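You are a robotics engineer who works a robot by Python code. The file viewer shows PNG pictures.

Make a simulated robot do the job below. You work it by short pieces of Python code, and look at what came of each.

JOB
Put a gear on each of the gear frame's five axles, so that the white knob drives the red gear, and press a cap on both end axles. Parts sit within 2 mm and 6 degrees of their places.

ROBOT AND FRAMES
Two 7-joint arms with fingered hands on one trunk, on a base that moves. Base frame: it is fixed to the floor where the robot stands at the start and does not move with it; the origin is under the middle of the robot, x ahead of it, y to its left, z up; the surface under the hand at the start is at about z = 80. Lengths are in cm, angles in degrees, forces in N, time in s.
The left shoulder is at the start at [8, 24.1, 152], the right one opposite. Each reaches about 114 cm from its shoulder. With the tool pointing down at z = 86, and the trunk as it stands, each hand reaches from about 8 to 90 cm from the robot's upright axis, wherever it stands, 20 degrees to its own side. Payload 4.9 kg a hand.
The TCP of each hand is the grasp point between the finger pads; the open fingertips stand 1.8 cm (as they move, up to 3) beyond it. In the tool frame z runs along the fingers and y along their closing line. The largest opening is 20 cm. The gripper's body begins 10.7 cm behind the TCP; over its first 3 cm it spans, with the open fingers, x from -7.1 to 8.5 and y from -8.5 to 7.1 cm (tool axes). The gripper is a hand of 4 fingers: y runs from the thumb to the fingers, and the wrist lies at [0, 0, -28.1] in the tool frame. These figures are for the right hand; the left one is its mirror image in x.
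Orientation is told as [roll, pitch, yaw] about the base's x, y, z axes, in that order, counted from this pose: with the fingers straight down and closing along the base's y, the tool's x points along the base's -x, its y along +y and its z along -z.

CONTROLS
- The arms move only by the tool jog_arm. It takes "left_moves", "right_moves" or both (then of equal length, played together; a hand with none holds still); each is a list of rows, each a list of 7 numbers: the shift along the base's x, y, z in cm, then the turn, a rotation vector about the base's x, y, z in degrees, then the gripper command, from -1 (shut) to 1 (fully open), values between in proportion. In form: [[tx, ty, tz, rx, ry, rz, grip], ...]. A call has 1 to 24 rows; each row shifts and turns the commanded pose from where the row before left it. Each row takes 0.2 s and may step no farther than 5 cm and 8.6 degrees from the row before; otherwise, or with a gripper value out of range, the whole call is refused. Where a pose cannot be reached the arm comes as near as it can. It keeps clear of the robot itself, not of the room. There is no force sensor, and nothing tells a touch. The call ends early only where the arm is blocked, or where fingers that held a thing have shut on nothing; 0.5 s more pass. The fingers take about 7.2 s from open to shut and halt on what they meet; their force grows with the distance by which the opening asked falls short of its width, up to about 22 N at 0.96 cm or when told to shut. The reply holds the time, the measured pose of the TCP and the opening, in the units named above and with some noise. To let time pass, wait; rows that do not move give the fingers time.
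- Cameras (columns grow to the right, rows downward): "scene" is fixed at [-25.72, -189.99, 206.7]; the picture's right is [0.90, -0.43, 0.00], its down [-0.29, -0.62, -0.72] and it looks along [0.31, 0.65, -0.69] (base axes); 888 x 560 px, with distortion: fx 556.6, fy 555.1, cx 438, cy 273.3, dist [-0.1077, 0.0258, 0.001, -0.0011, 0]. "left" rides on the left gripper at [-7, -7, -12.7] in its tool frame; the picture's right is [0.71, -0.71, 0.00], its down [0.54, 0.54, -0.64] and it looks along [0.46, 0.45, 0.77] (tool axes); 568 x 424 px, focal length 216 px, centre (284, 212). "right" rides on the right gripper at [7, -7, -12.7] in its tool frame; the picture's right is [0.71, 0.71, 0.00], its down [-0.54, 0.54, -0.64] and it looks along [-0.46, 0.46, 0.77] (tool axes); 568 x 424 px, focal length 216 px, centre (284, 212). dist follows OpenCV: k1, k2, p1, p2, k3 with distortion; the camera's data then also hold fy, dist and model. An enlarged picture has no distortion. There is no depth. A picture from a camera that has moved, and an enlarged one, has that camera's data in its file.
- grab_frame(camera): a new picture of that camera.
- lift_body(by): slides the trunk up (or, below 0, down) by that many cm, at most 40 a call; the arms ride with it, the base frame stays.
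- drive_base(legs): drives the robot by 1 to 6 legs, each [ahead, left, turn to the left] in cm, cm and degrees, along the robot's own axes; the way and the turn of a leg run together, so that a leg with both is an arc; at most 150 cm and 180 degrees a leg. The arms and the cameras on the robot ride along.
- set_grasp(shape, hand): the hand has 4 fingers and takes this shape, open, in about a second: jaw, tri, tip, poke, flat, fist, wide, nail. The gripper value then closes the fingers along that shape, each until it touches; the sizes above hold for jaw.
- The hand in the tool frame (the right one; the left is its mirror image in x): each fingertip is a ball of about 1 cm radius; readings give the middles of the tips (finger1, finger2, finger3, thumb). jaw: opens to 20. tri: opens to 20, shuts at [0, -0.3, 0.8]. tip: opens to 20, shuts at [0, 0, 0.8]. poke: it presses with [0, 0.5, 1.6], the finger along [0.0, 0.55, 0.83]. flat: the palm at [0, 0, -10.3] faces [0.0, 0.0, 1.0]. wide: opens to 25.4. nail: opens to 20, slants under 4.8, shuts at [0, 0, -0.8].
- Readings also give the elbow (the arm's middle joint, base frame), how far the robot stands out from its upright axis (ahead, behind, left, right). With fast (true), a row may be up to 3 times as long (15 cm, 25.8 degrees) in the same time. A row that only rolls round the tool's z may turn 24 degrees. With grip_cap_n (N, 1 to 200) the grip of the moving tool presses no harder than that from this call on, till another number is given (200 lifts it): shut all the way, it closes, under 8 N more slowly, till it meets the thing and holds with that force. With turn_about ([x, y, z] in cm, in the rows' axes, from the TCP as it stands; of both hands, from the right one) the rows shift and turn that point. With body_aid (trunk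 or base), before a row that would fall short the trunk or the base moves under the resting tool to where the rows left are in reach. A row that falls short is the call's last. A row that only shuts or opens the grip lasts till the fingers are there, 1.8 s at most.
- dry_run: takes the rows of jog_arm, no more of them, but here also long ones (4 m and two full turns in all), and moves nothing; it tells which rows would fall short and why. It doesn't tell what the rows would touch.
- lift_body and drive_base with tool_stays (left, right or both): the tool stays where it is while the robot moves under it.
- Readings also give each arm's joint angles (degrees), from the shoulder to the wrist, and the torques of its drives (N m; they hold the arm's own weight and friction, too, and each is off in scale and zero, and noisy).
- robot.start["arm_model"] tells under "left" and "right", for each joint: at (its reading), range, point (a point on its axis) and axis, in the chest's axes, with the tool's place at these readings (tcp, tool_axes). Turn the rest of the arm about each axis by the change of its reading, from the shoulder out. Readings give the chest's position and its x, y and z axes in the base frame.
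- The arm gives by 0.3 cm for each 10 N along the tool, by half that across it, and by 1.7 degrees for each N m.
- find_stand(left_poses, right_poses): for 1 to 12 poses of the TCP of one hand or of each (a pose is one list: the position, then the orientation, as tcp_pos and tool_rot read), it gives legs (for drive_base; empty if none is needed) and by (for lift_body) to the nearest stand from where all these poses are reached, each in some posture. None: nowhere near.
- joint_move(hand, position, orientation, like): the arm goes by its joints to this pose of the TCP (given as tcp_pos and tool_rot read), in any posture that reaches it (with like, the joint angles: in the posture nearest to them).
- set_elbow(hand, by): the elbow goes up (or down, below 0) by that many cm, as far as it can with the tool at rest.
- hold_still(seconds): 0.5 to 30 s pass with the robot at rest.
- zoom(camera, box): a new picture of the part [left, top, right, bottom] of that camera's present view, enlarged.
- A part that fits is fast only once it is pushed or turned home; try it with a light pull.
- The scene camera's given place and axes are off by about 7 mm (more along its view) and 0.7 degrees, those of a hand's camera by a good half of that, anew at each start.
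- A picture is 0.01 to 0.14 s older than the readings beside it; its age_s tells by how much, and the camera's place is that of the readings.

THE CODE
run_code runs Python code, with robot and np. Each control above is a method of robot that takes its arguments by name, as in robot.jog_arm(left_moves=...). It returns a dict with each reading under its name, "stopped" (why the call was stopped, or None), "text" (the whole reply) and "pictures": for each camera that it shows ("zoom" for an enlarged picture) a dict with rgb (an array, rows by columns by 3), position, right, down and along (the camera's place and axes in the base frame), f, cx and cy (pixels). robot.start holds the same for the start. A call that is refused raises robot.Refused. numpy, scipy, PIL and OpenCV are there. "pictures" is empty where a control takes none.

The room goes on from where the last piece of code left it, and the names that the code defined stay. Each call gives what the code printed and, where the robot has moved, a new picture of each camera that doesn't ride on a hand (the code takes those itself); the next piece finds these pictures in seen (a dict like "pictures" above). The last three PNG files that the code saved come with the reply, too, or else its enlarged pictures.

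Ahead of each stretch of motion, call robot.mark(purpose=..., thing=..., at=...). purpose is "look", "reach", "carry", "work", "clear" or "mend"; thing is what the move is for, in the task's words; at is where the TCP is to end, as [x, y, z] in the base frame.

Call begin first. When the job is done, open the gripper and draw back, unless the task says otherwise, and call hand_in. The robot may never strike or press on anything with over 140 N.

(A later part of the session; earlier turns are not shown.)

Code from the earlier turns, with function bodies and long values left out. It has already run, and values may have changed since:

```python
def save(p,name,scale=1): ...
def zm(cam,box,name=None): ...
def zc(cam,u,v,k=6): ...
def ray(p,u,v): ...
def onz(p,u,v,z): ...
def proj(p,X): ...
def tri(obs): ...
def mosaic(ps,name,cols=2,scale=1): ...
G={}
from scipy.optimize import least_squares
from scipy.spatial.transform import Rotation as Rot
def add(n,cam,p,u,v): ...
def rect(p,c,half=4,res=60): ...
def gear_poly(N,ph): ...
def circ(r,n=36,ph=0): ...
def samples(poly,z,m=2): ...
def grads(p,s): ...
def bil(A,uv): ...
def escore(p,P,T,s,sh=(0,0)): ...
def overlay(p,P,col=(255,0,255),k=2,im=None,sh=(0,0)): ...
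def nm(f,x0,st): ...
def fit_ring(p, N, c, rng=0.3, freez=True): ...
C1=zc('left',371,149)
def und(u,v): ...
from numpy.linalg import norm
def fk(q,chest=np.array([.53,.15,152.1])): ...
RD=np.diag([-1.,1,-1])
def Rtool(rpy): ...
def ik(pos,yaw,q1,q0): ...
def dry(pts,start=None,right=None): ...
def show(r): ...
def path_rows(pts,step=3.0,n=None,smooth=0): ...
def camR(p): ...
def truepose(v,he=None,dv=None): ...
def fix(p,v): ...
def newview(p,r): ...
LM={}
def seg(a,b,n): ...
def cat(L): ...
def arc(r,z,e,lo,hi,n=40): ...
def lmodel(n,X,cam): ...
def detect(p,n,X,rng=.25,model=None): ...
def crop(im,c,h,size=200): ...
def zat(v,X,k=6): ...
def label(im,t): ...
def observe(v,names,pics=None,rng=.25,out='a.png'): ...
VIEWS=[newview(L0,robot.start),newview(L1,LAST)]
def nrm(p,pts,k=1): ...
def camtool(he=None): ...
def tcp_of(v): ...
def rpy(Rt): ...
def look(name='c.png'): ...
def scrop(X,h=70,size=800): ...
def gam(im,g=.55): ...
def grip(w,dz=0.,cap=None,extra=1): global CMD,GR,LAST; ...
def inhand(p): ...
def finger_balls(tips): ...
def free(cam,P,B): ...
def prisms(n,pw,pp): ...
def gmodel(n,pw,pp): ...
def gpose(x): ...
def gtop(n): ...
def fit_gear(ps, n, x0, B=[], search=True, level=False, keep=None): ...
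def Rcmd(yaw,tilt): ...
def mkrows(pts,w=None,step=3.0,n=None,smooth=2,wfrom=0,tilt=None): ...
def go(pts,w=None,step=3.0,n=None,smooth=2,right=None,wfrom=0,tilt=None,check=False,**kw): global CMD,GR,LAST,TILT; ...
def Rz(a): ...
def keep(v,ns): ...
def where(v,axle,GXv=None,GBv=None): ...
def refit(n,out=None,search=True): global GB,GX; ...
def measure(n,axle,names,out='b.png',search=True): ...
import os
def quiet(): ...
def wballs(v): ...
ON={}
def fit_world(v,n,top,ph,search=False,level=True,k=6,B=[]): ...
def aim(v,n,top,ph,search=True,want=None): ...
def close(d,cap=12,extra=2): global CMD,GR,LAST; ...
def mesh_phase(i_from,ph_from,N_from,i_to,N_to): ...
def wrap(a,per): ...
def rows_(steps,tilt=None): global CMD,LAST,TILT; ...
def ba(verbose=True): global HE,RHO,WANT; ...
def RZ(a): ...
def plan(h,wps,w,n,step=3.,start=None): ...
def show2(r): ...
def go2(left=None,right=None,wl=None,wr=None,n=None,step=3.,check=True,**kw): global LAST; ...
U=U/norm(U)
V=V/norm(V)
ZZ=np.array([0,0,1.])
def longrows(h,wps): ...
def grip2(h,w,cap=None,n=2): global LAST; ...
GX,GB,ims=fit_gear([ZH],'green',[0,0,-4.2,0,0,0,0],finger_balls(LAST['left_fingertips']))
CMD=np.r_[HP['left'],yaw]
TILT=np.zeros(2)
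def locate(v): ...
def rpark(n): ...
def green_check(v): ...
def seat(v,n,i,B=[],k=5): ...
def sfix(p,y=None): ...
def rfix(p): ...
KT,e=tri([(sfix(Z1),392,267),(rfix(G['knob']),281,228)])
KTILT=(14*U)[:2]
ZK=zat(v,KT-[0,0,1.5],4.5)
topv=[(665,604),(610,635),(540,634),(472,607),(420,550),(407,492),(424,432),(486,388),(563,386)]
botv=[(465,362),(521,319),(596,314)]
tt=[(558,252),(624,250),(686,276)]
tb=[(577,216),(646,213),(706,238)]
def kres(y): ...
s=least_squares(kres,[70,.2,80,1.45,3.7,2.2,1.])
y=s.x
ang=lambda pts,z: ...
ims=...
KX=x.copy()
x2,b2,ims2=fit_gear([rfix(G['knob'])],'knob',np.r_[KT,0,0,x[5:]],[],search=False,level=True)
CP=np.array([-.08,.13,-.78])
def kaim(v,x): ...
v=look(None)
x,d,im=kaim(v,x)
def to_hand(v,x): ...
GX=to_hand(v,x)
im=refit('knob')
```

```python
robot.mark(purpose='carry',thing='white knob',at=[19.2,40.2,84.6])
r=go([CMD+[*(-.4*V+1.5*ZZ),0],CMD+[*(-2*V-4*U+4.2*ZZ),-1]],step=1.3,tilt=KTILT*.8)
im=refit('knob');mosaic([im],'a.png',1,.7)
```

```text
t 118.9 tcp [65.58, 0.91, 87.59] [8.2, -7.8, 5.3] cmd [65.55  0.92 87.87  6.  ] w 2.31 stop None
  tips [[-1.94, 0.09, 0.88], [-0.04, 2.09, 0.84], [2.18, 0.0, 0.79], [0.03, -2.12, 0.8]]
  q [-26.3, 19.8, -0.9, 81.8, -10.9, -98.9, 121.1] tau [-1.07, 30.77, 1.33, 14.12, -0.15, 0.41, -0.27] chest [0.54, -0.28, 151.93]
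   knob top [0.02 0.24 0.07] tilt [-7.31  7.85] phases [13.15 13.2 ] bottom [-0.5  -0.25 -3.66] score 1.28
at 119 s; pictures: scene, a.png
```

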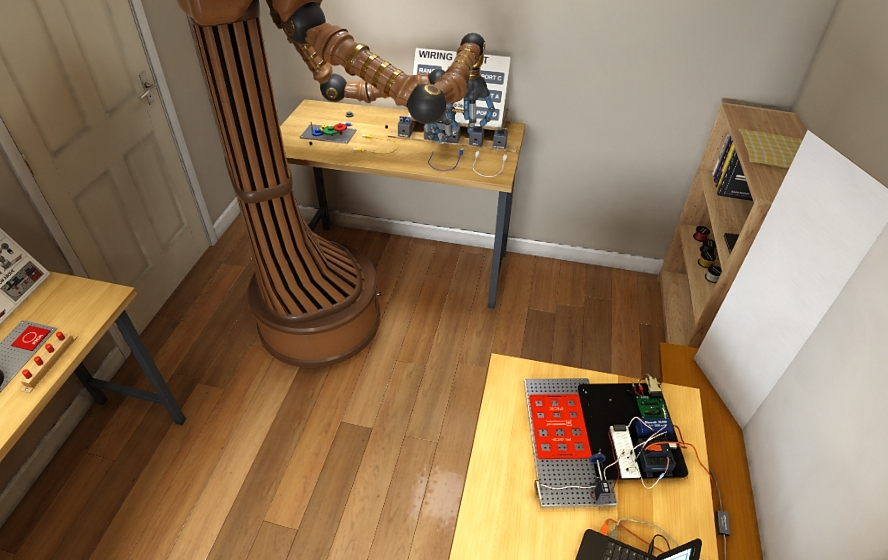

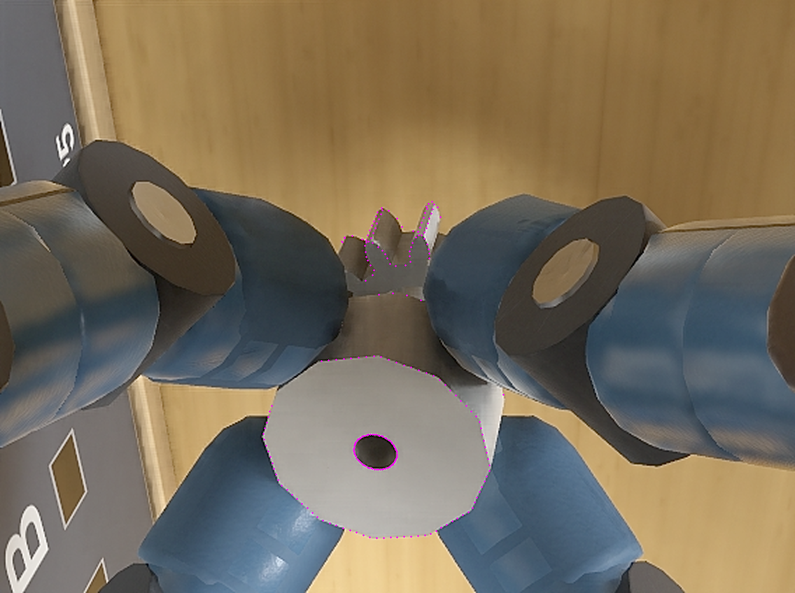

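```python
def where(v,axle):
    x=GX;t,Rt=tcp_of(v);RH=Rt@RD;B=t+RH@GB;R=RH@gpose(x);ax=R@ZZ;tl=np.degrees([-ax[1],ax[0]]);y=np.degrees(np.arctan2(R[1,0],R[0,0]))
    print('  tcp',t,'yaw %.2f'%y,'| part bottom',B,'tilt',tl,'phases',x[5:]+y,'| axle - bottom',(LM[axle]-B).round(3))
    return LM[axle]-B,tl,x[5:]+y
need=mesh_phase(2,ON['blue'][5],26,1,12)
yaw=-18+wrap(need-GX[5]+18,30);tl=-(Rz(yaw)@np.r_[GX[3:5],0])[:2]
tg=LM['t1']-Rcmd(yaw,tl).apply(GB)+[.1,.15,1.0];print(need,yaw,tg)
r=go([[*(35*U+40*V+89*ZZ),0],[*(10*U+40.5*V+91.2*ZZ),yaw*.6],[*(tg+1.5*U+[0,0,.8]),yaw],[*tg,yaw]],tilt=tl,check=True,n=24)
v=look('c.png');observe(v,'t2 t3 t4 t5 s1 k1 k2 k3 k4 cap1 grey'.split(),rng=.3);im=refit('knob')
```

```text
21.94299269075691 -21.21181485566852 [19.23 40.16 90.33]
t 124.9 tcp [19.11, 40.09, 90.14] [7.5, -7.9, -21.6] cmd [ 19.23  40.16  90.33 -21.21] w 2.43 stop None
  tips [[-1.94, 0.09, 0.88], [-0.04, 2.09, 0.84], [2.15, -0.1, 0.79], [0.03, -2.12, 0.8]]
  q [-14.8, -58.8, 26.5, 139.9, 18.7, -74.1, 67.6] tau [-1.01, -20.03, 5.49, 13.07, 0.11, 0.62, -0.22] chest [0.17, -0.14, 151.89]
  tcp by camera pose [19.04 39.94 90.19] [  7.41  -8.03 -21.55]
   knob top [0.01 0.2  0.1 ] tilt [-6.99  7.62] phases [13.77 14.06] bottom [-0.5  -0.26 -3.64] score 1.20
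at 125 s; pictures: scene, c.png, a.png
```

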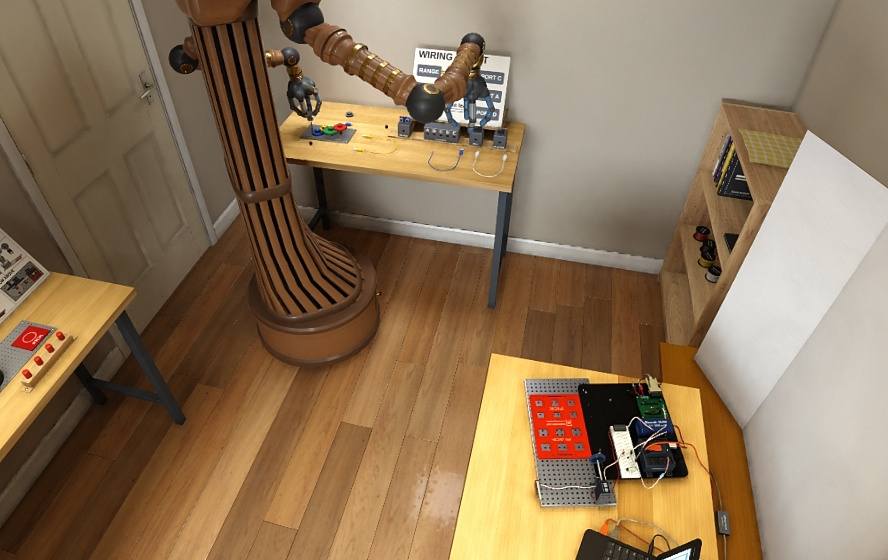

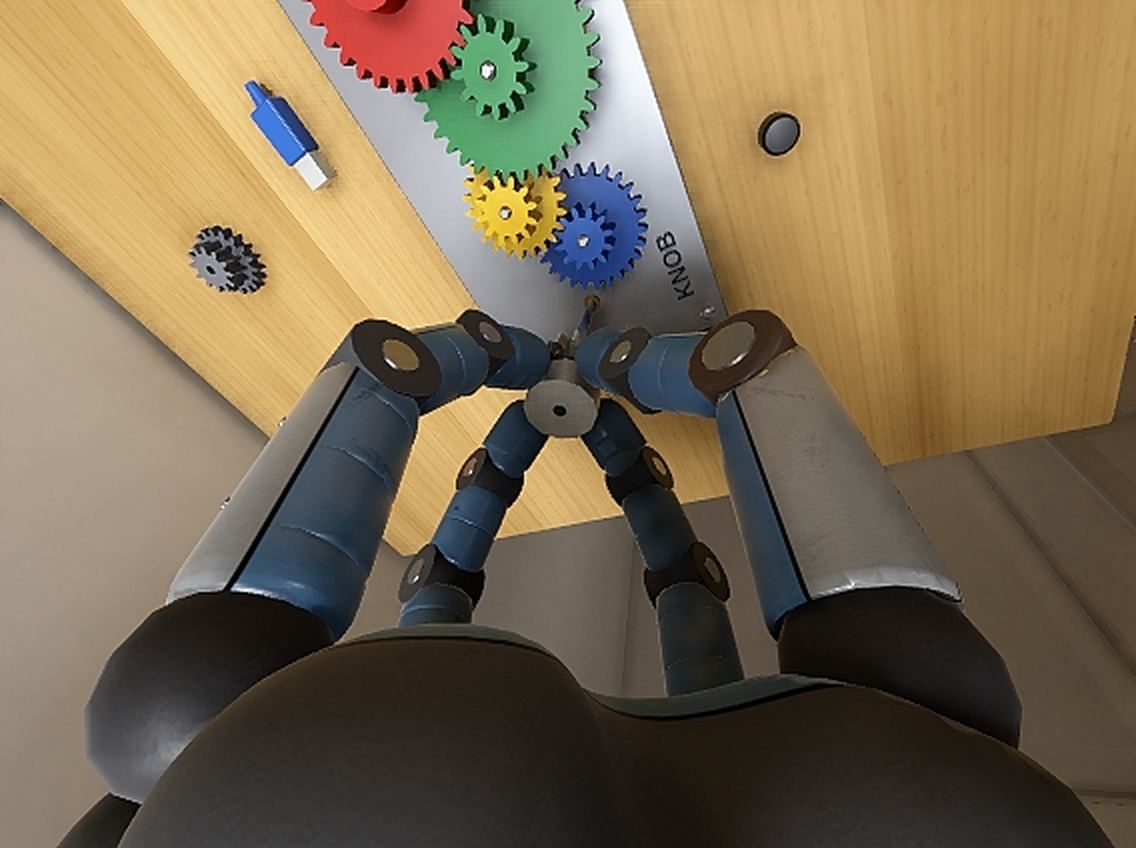

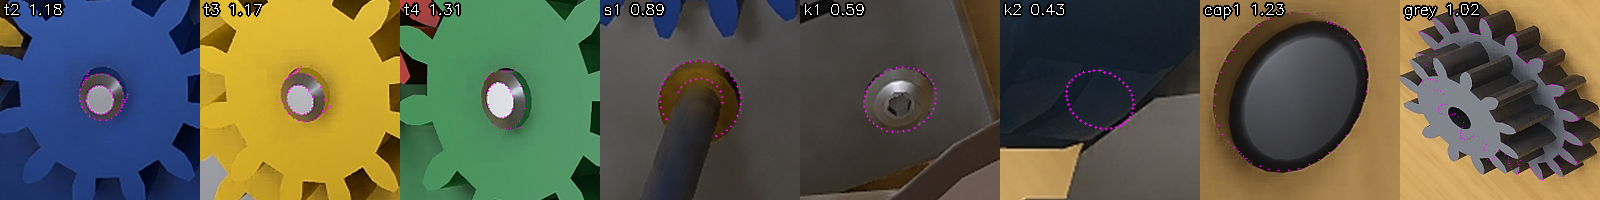

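```python
NS='t2 t3 t4 cap1 grey'
keep(v,NS);locate(v)
seat(v,'blue',2,B=[(LM['s3'],2.4),(LM['s4'],3.6)],k=6);seat(v,'yellow',3,k=6)
need=mesh_phase(2,ON['blue'][5],26,1,12)
print('bias check');fit_gear([ZK],'knob',KX,[],search=False,keep=lambda W:proj(ZK,W)[:,0]<np.where(proj(ZK,W)[:,1]<150,360,312))
e,tl,ph=where(v,'t1');dy=wrap(need-ph[0],30);print(need,dy)
assert norm(e[:2])<.4
rows_([[e[0]*.7,e[1]*.7,-.3,dy],[0,0,e[2]+.3+.3,0]],tilt=(Rz(dy)@np.r_[TILT-tl*.8,0])[:2])
v,e,tl,ph=measure('knob','t1',NS);os.remove('a.png');print(wrap(need-ph[0],30))
```

```text
d [-0.03  0.06  0.01  0.01  0.01 -0.03] {'t2': 0.006, 't3': 0.002, 't4': 0.003, 'cap1': 0.013, 'grey': 0.003}
   blue top [20.98 36.86 82.72] tilt [0. 0.] phases [-25.62 -16.43] bottom [20.98 36.86 80.92] score 0.97
   blue over seat: by size 0.07, by ray 0.14
   yellow top [24.41 37.02 83.68] tilt [0. 0.] phases [-29.57 -21.41] bottom [24.41 37.02 81.88] score 0.88
   yellow over seat: by size 0.02, by ray 0.15
bias check
   knob top [69.9   0.12 83.74] tilt [-0.36 -0.02] phases [18.21 18.04] bottom [69.9   0.1  79.94] score 1.11
  tcp [19.01 40.   90.19] yaw -21.06 | part bottom [19.1  40.2  86.52] tilt [ 0.2  -0.53] phases [-7.29 -7.  ] | axle - bottom [ 0.12  0.02 -0.89]
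22.045938556390638 -0.6659479137909585
t 125.8 tcp [19.19, 39.94, 89.63] [7.0, -7.4, -22.0] cmd [ 19.32  40.18  89.73 -21.88] w 2.44 stop None
  tips [[-1.94, 0.09, 0.88], [-0.04, 2.09, 0.84], [2.08, -0.07, 0.74], [0.03, -2.12, 0.8]]
  q [-15.4, -58.1, 26.5, 139.1, 18.9, -74.7, 67.3] tau [-1.18, -19.93, 5.21, 12.48, 0.02, 0.77, -0.29] chest [0.18, -0.13, 151.89]
  tcp by camera pose [19.13 39.87 89.64] [  6.91  -7.42 -21.99]
  d [-0.05  0.08  0.02  0.02  0.   -0.02] {'t2': 0.005, 't3': 0.001, 't4': 0.004, 'cap1': 0.007, 'grey': 0.009}
   knob top [0.03 0.21 0.11] tilt [-7.11  7.98] phases [13.33 13.28] bottom [-0.49 -0.26 -3.63] score 1.25
  tcp [19.08 39.95 89.66] yaw -21.54 | part bottom [19.13 40.13 86.  ] tilt [-0.01  0.6 ] phases [-8.21 -8.26] | axle - bottom [ 0.09  0.09 -0.37]
0.25343129469725056
at 126 s; pictures: scene, b.png
```

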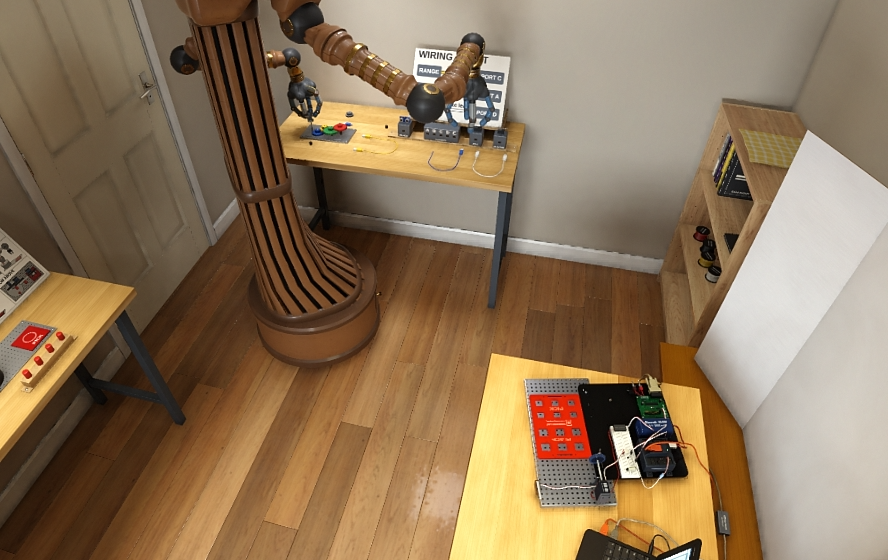

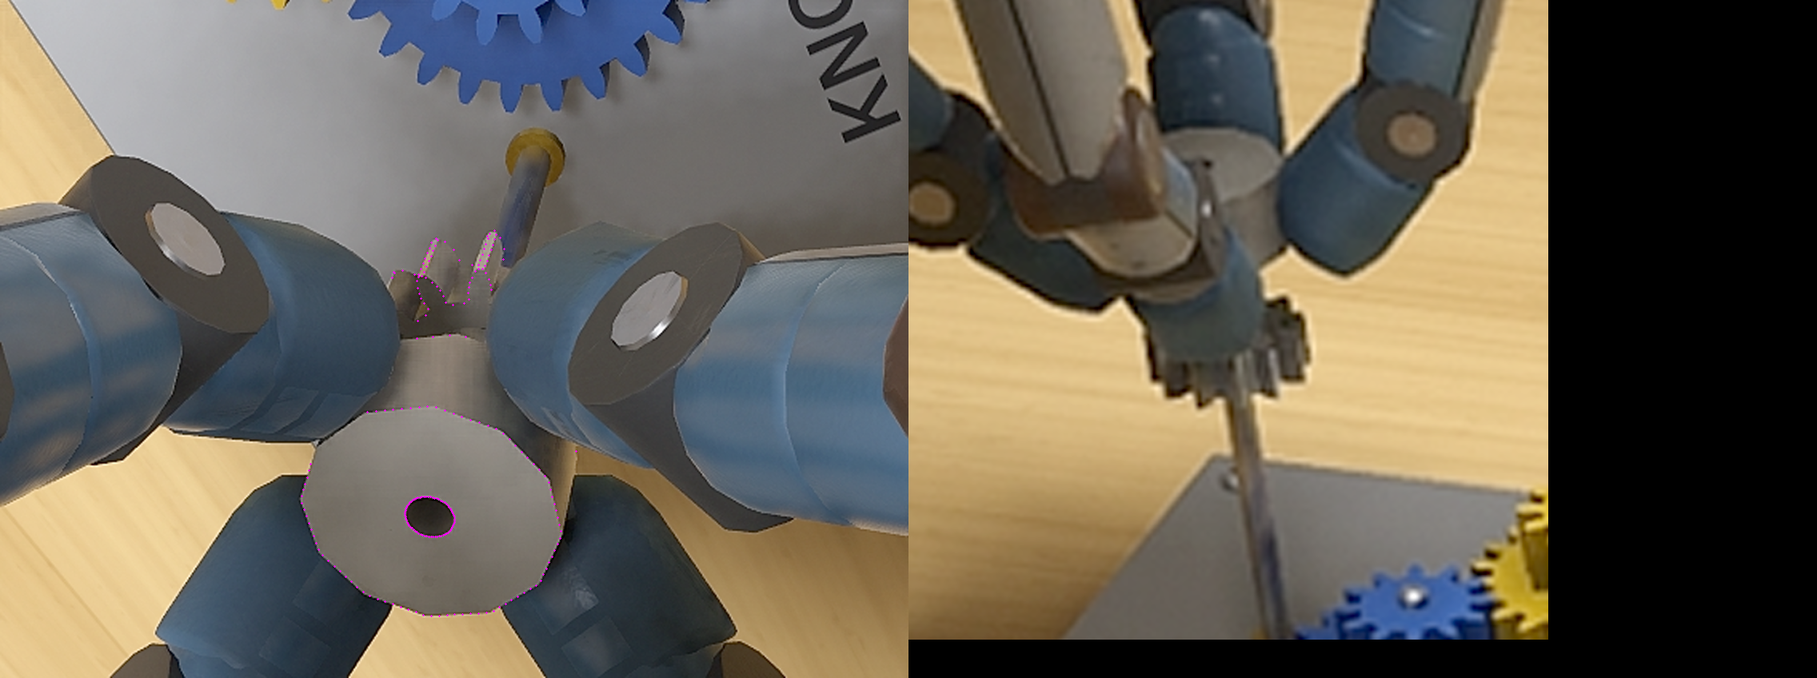

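```python
rows_([[.07,.07,-.22,0]])
v,e,tl,ph=measure('knob','t1',NS)
e2=e+[0,.015,0]
if norm(e2[:2])<.07:
    rows_([[e2[0]*.6,e2[1]*.6,-.1,0],[0,0,-.15,0],[0,0,-.2,0]])
    v,e,tl,ph=measure('knob','t1',NS)
quiet();save({'rgb':gam(scrop(LM['t1'],size=400),.7)},'a.png');print(wrap(need-ph[0],30))
```

```text
t 126.4 tcp [19.24, 40.11, 89.38] [7.0, -7.4, -22.0] cmd [ 19.39  40.25  89.51 -21.88] w 2.44 stop None
  tips [[-1.94, 0.09, 0.88], [-0.04, 2.09, 0.84], [2.08, -0.07, 0.74], [0.03, -2.12, 0.8]]
  q [-15.4, -58.0, 26.6, 138.8, 19.0, -74.6, 67.2] tau [-1.29, -19.75, 5.13, 12.84, -0.03, 0.79, -0.27] chest [0.18, -0.12, 151.89]
  tcp by camera pose [19.17 40.07 89.43] [  6.86  -7.37 -21.88]
  d [-0.02 -0.02  0.07  0.03 -0.02 -0.08] {'t2': 0.007, 't3': 0.002, 't4': 0.006, 'cap1': 0.012, 'grey': 0.016}
   knob top [0.04 0.21 0.11] tilt [-7.1   7.95] phases [13.23 13.26] bottom [-0.49 -0.26 -3.62] score 1.26
  tcp [19.14 40.05 89.5 ] yaw -21.50 | part bottom [19.19 40.23 85.84] tilt [-0.03  0.6 ] phases [-8.27 -8.25] | axle - bottom [ 0.03 -0.01 -0.21]
t 127.4 tcp [19.2, 40.05, 89.02] [7.0, -7.4, -22.0] cmd [ 19.4   40.25  89.06 -21.88] w 2.46 stop None
  tips [[-1.94, 0.09, 0.88], [-0.04, 2.09, 0.84], [2.12, -0.16, 0.8], [0.03, -2.12, 0.8]]
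  q [-15.4, -57.7, 26.3, 138.1, 18.7, -74.2, 67.1] tau [-0.84, -20.26, 5.38, 12.75, 0.11, 0.75, -0.28] chest [0.17, -0.12, 151.89]
  tcp by camera pose [19.26 39.98 88.9 ] [  6.9   -7.46 -22.07]
  d [-0.1   0.06  0.08  0.01  0.01  0.02] {'t2': 0.003, 't3': 0.001, 't4': 0.003, 'cap1': 0.008, 'grey': 0.018}
   knob top [0.01 0.23 0.1 ] tilt [-7.13  7.57] phases [13.06 13.57] bottom [-0.49 -0.24 -3.64] score 1.23
  tcp [19.16 40.03 88.98] yaw -21.61 | part bottom [19.22 40.22 85.3 ] tilt [-0.21  0.2 ] phases [-8.55 -8.04] | axle - bottom [-0.   -0.    0.33]
0.600284888666792
at 127 s; pictures: scene, a.png
```

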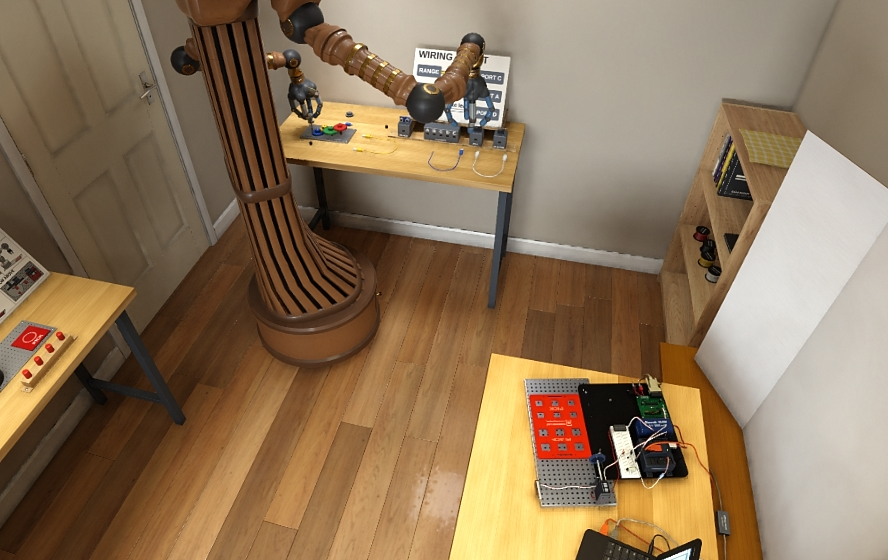

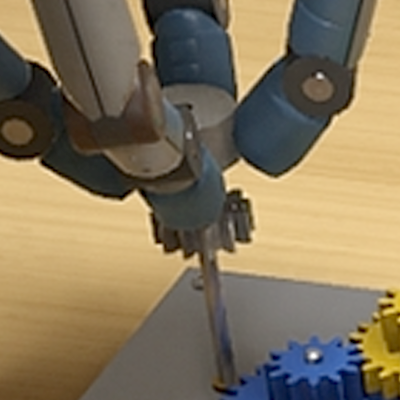

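```python
r=go([CMD+[0,0,-3.45,.3]],n=7)
v,e,tl,ph=measure('knob','s1','t2 t3 cap1',search=False);print(wrap(need-ph[0],30))
```

```text
t 129.3 tcp [19.28, 40.09, 85.51] [7.0, -7.2, -22.0] cmd [ 19.4   40.25  85.61 -21.58] w 2.4 stop None
  tips [[-1.94, 0.09, 0.88], [-0.04, 2.09, 0.84], [2.12, -0.16, 0.8], [0.03, -2.1, 0.69]]
  q [-14.9, -56.1, 24.5, 133.4, 17.0, -70.9, 66.4] tau [-1.43, -16.86, 4.43, 13.96, 0.36, 1.67, -0.23] chest [0.15, -0.12, 151.89]
  tcp by camera pose [19.31 39.84 85.48] [  6.9   -7.32 -22.07]
  d [-0.1   0.15  0.03 -0.    0.   -0.  ] {'t2': 0.001, 't3': 0.001, 'cap1': 0.004}
   knob top [-0.01  0.22  0.14] tilt [-7.08  7.55] phases [13.85 14.18] bottom [-0.51 -0.25 -3.6 ] score 1.10
  tcp [19.21 39.99 85.51] yaw -21.64 | part bottom [19.23 40.18 81.87] tilt [-0.13  0.28] phases [-7.79 -7.46] | axle - bottom [-0.01  0.04 -1.07]
-0.16588487964658327
at 129 s; pictures: scene, a.png, b.png
```

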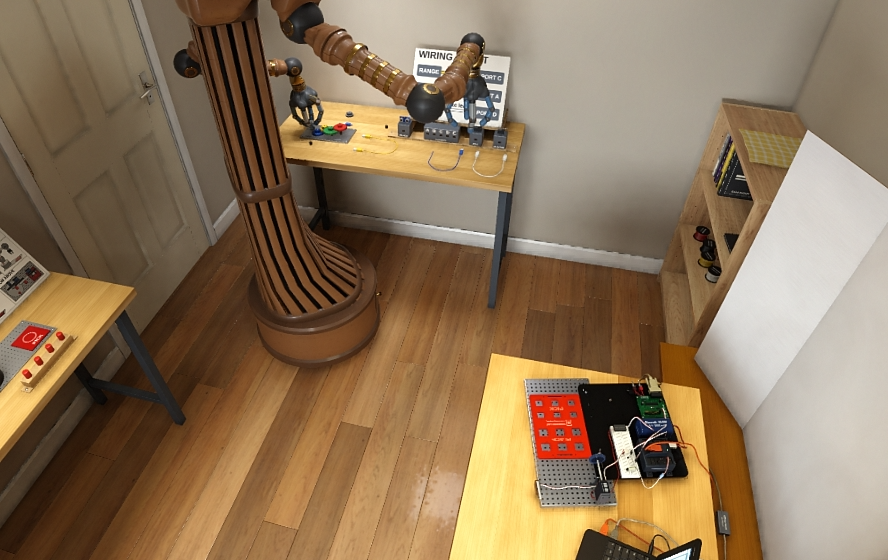

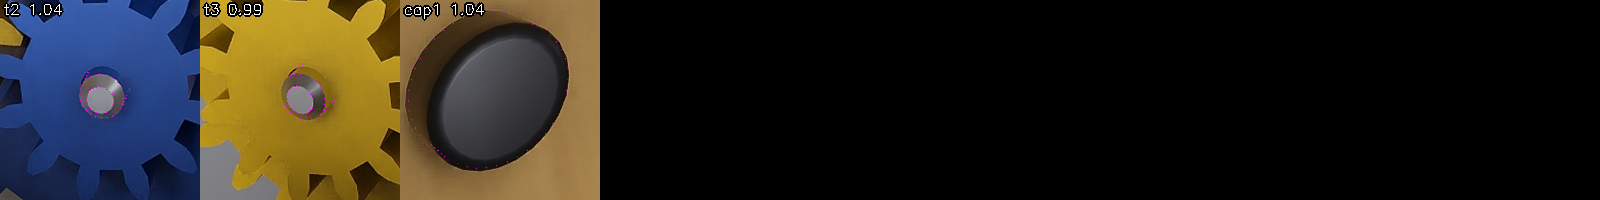

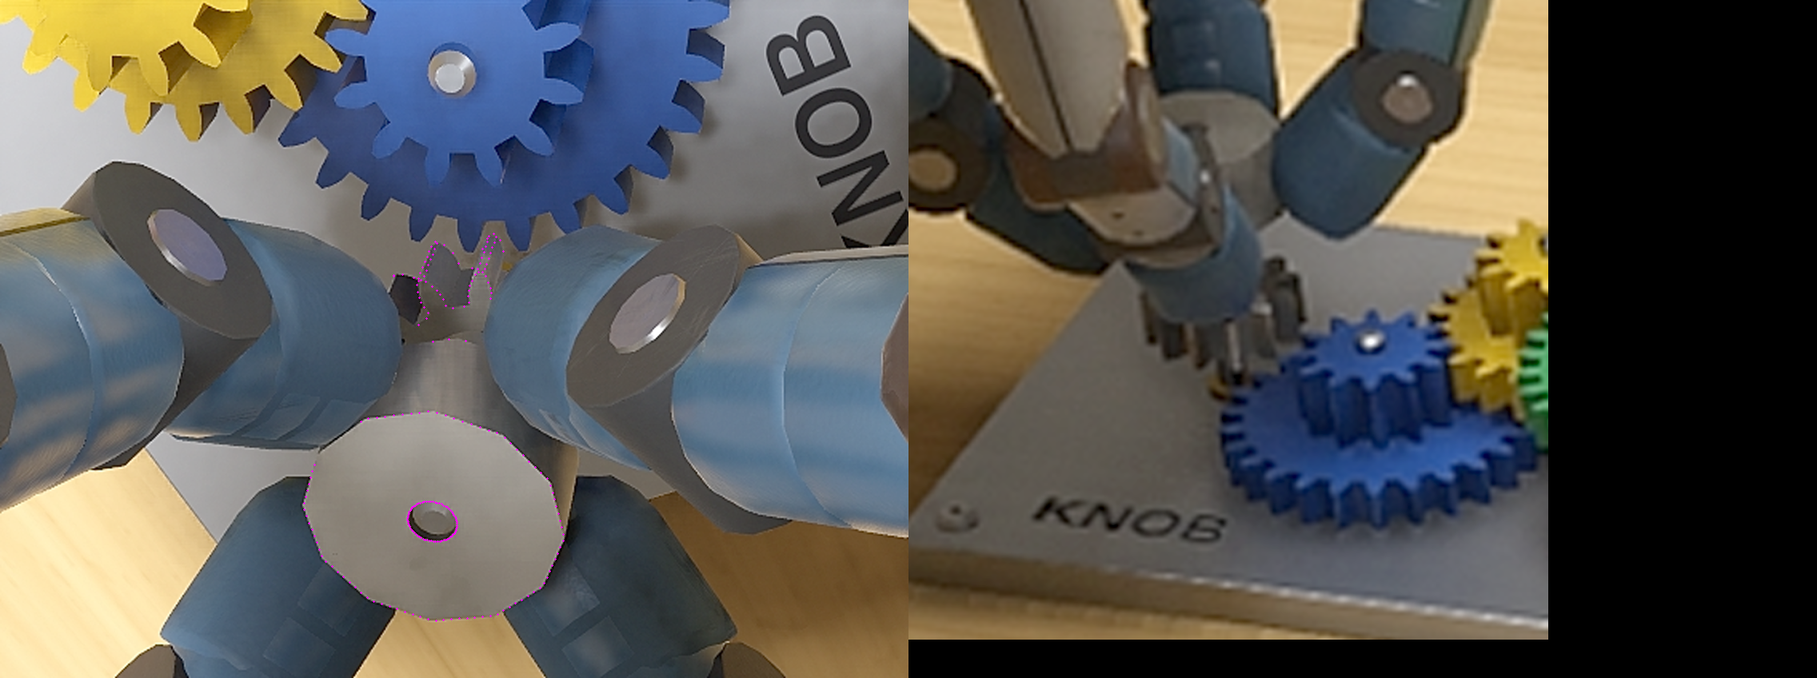

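```python
rows_([[-.04,0,-.3,0],[0,0,-.25,0],[0,0,-.23,0],[0,0,-.2,0]])
v,e,tl,ph=measure('knob','s1','t2 t3 cap1',search=False);print(wrap(need-ph[0],30));os.remove('a.png')
```

```text
t 130.5 tcp [19.2, 40.14, 84.6] [7.0, -7.3, -22.0] cmd [ 19.36  40.25  84.63 -21.58] w 2.41 stop None
  tips [[-1.94, 0.09, 0.88], [-0.04, 2.09, 0.84], [2.12, -0.16, 0.8], [0.0, -2.04, 0.79]]
  q [-15.3, -55.9, 24.2, 132.0, 16.8, -69.6, 66.6] tau [-1.02, -19.82, 5.15, 13.17, 0.15, 1.13, -0.26] chest [0.29, -0.15, 151.79]
  tcp by camera pose [19.12 39.94 84.59] [  6.86  -7.49 -22.06]
  d [ 0.06  0.07  0.07 -0.    0.01 -0.01] {'t2': 0.004, 't3': 0.003, 'cap1': 0.009}
   knob top [0.04 0.2  0.15] tilt [-7.7   7.99] phases [14.6  13.94] bottom [-0.49 -0.31 -3.58] score 0.87
  tcp [19.18 40.01 84.66] yaw -21.65 | part bottom [19.21 40.12 81.03] tilt [-0.64  0.78] phases [-7.05 -7.71] | axle - bottom [ 0.01  0.1  -0.23]
-0.9036432153650296
at 130 s; pictures: scene, b.png
```

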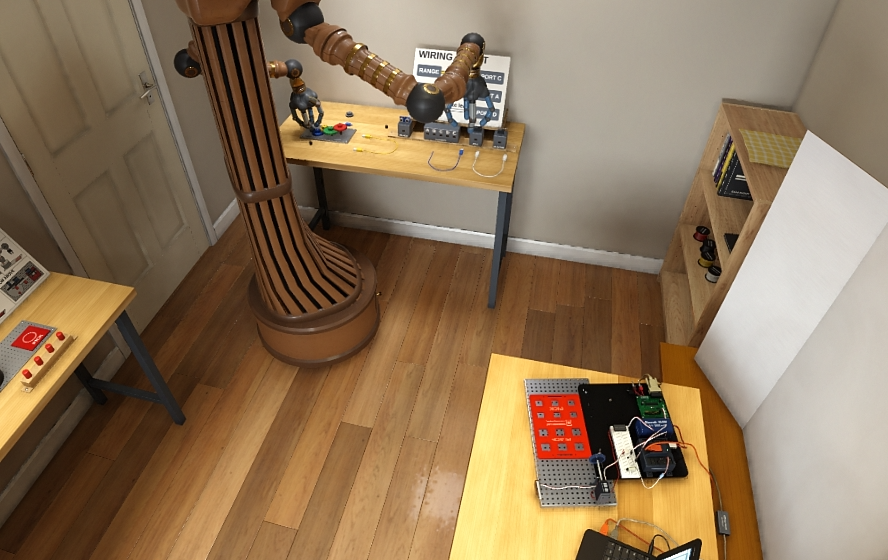

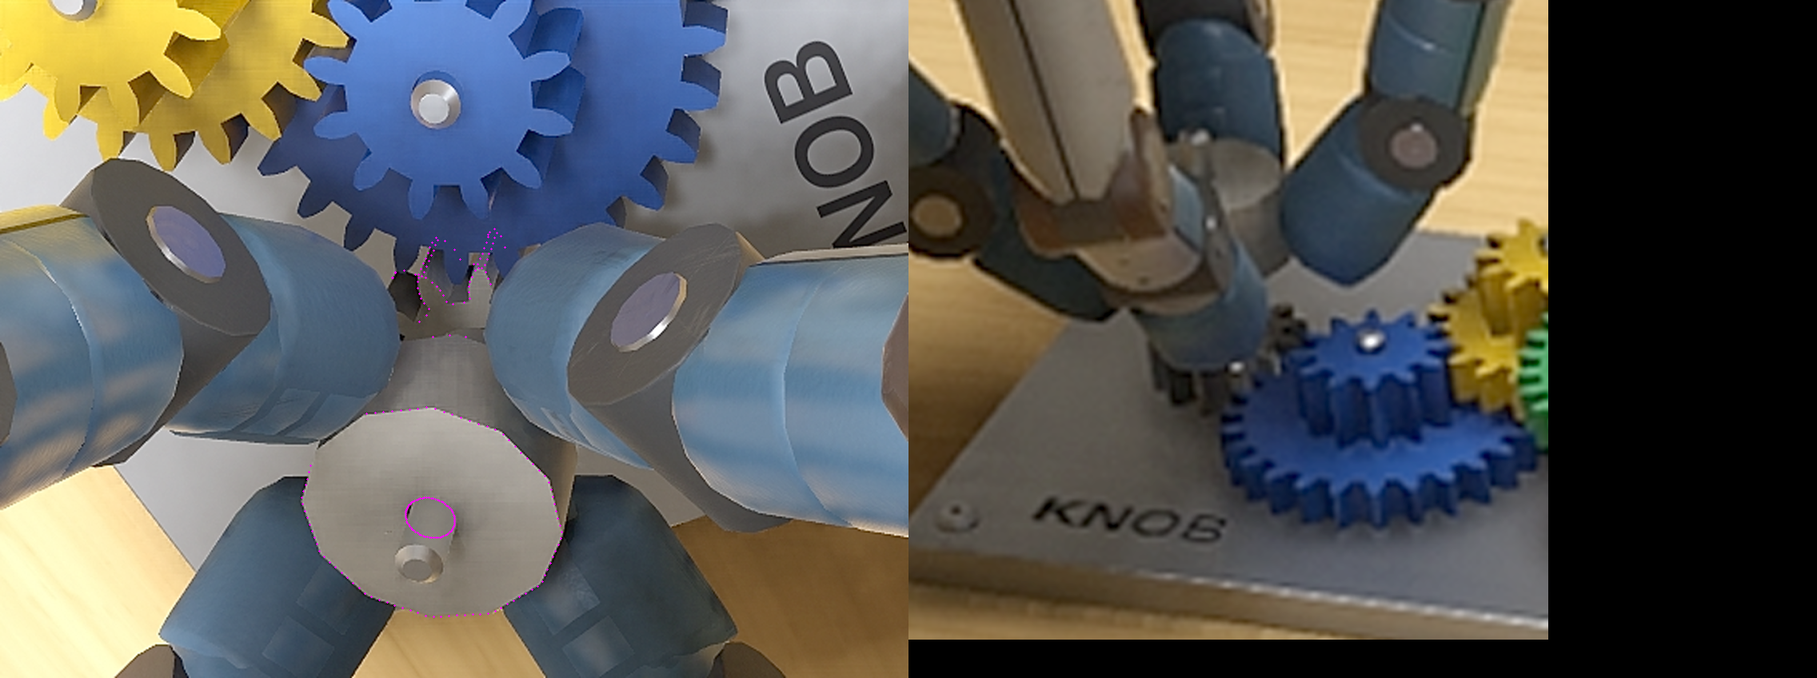

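```python
robot.mark(purpose='clear',thing='white knob',at=[19.2,39.8,89.2])
r=grip(3.2)
r=go([CMD+[0,0,3.3,0],[19.2,39.8,89.2,-22]],step=1.5,tilt=TILT*.6)
v=look(None);observe(v,'t1 t2 t3 t4 cap1 grey'.split(),rng=.25,out='b.png');locate(v)
ON['knob']=np.r_[LM['s1']+[0,0,3.8],0,0,-8,-8]
im=seat(v,'knob',1,k=6,B=[(LM['s2']+[0,0,-1.2],3.0)])
mosaic([im,gam(scrop(LM['t3'],110),.7)],'a.png',2,.8)
CV=[fix(C1,VIEWS[0]),zat(v,LM['cap1'])]
```

```text
t 131.8 tcp [19.21, 40.14, 84.61] [7.0, -7.3, -22.0] cmd [ 19.36  40.25  84.63 -21.58] w 3.08 stop None
  tips [[-2.65, 0.01, 0.79], [-0.02, 2.58, 0.79], [2.58, -0.07, 0.86], [-0.02, -2.5, 0.79]]
  q [-15.3, -55.9, 24.2, 132.0, 16.8, -69.6, 66.6] tau [-0.99, -19.82, 5.13, 12.74, 0.1, 0.59, -0.26] chest [0.3, -0.15, 151.79]
t 133.1 tcp [19.12, 39.88, 89.14] [4.2, -4.6, -22.1] cmd [ 19.2  39.8  89.2 -22. ] w 3.11 stop None
  tips [[-2.65, 0.01, 0.79], [-0.02, 2.58, 0.79], [2.53, -0.07, 0.81], [-0.02, -2.5, 0.79]]
  q [-17.5, -55.8, 28.0, 137.9, 20.8, -80.0, 67.4] tau [-1.14, -19.62, 5.65, 12.62, 0.15, 0.35, -0.25] chest [0.31, -0.15, 151.78]
  tcp by camera pose [19.11 39.62 89.07] [  4.07  -4.58 -22.03]
  d [-0.05  0.04  0.08  0.02 -0.   -0.03] {'t1': 0.001, 't2': 0.003, 't3': 0.001, 't4': 0.005, 'cap1': 0.007, 'grey': 0.009}
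   knob top [19.23 40.2  84.73] tilt [0. 0.] phases [-8.35 -7.55] bottom [19.23 40.2  80.93] score 0.68
   knob over seat: by size 0.12, by ray 0.08
at 133 s; pictures: scene, b.png, a.png
```

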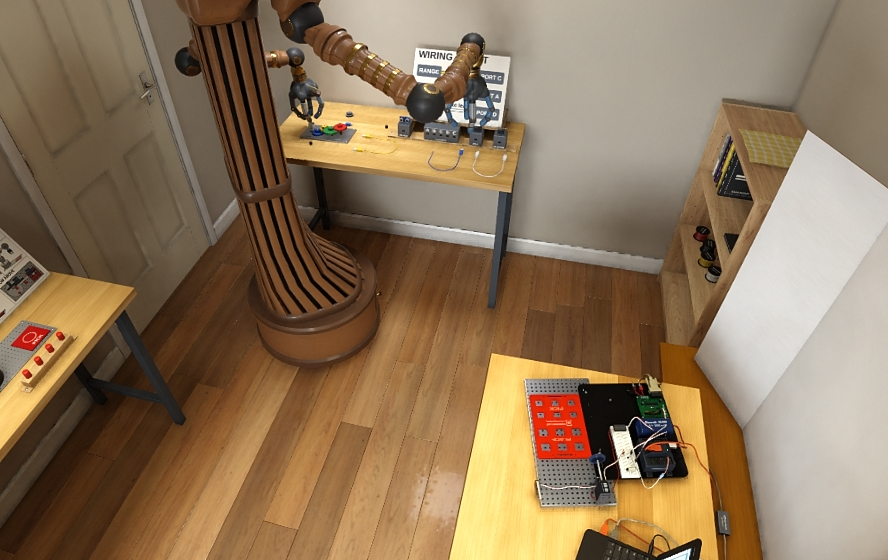

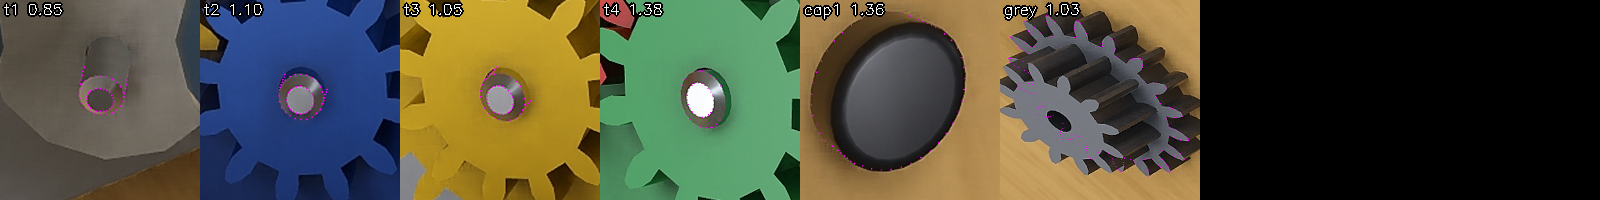

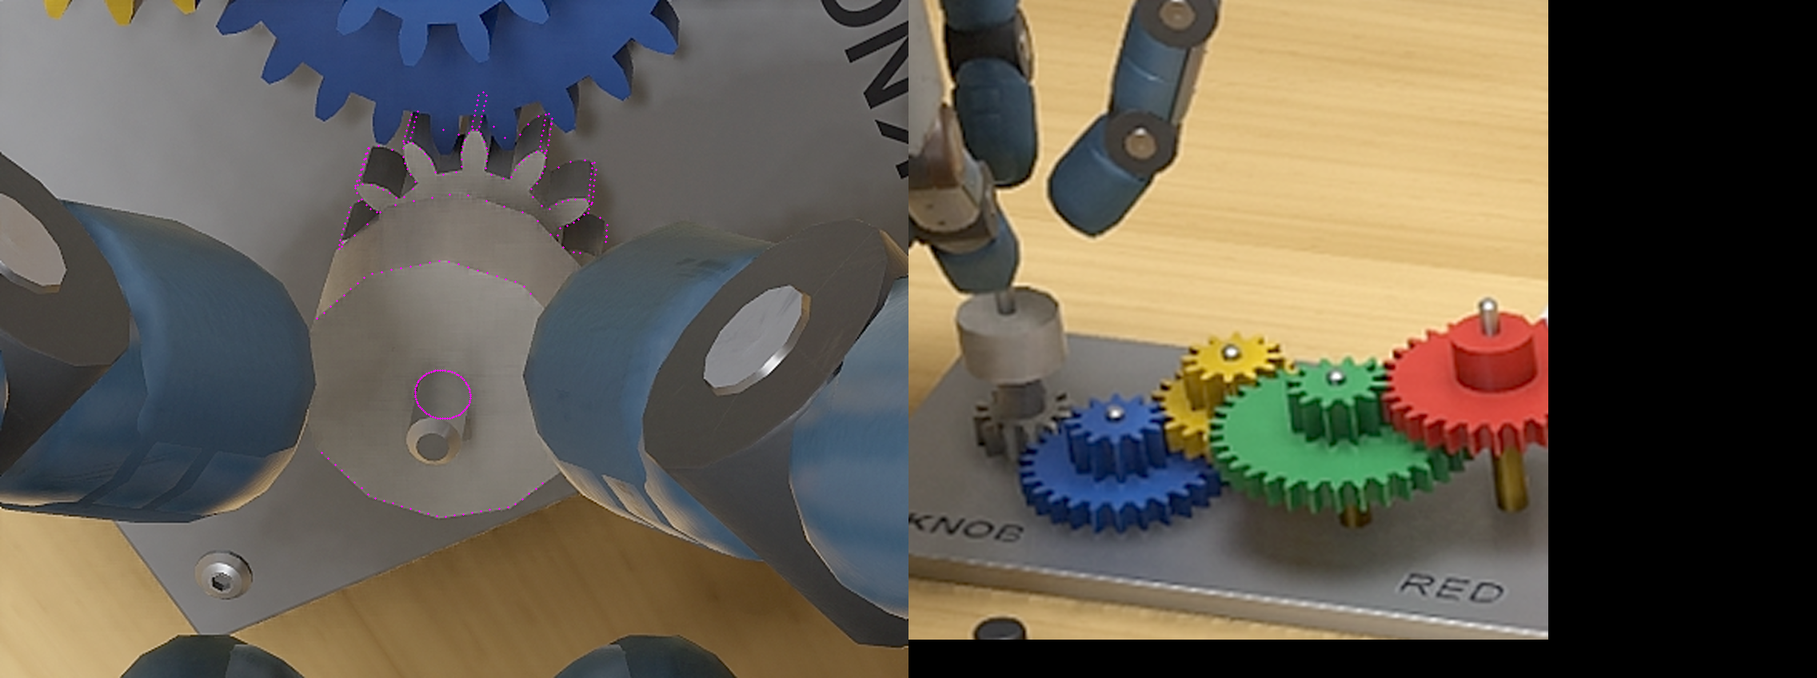

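```python
robot.mark(purpose='reach',thing='cap',at=[15.7,30.1,82.1])
hv=LM['cap1']-Rz(-22)@[-.1,.15,0]+[.1,.1,0]
r=go([[16.6,32.6,88.6,-22],[hv[0],hv[1],86,-22],[hv[0],hv[1],83.9,-22]],w=2.3,tilt=[0,0],step=2,check=True)
v=look('c.png');observe(v,'t1 t2 t3 t4 t5 k1 k2 k4 cap1 grey'.split(),rng=.25,out='b.png')
save({'rgb':gam(scrop(LM['cap1'],70),.7)},'a.png')
```

```text
t 135.3 tcp [15.68, 29.98, 83.94] [0.2, -0.2, -21.9] cmd [ 15.78  30.14  83.9  -22.  ] w 2.24 stop None
  tips [[-2.08, -0.03, 0.87], [-0.04, 2.02, 0.75], [2.11, 0.05, 0.8], [0.01, -2.25, 0.88]]
  q [-15.2, -54.3, 12.2, 134.5, 10.0, -80.8, 74.4] tau [-1.03, -18.92, 3.35, 12.97, 0.28, 0.3, -0.31] chest [0.32, -0.17, 151.82]
  tcp by camera pose [15.57 29.91 83.99] [ -0.06  -0.11 -21.91]
at 135 s; pictures: scene, c.png, b.png, a.png
```

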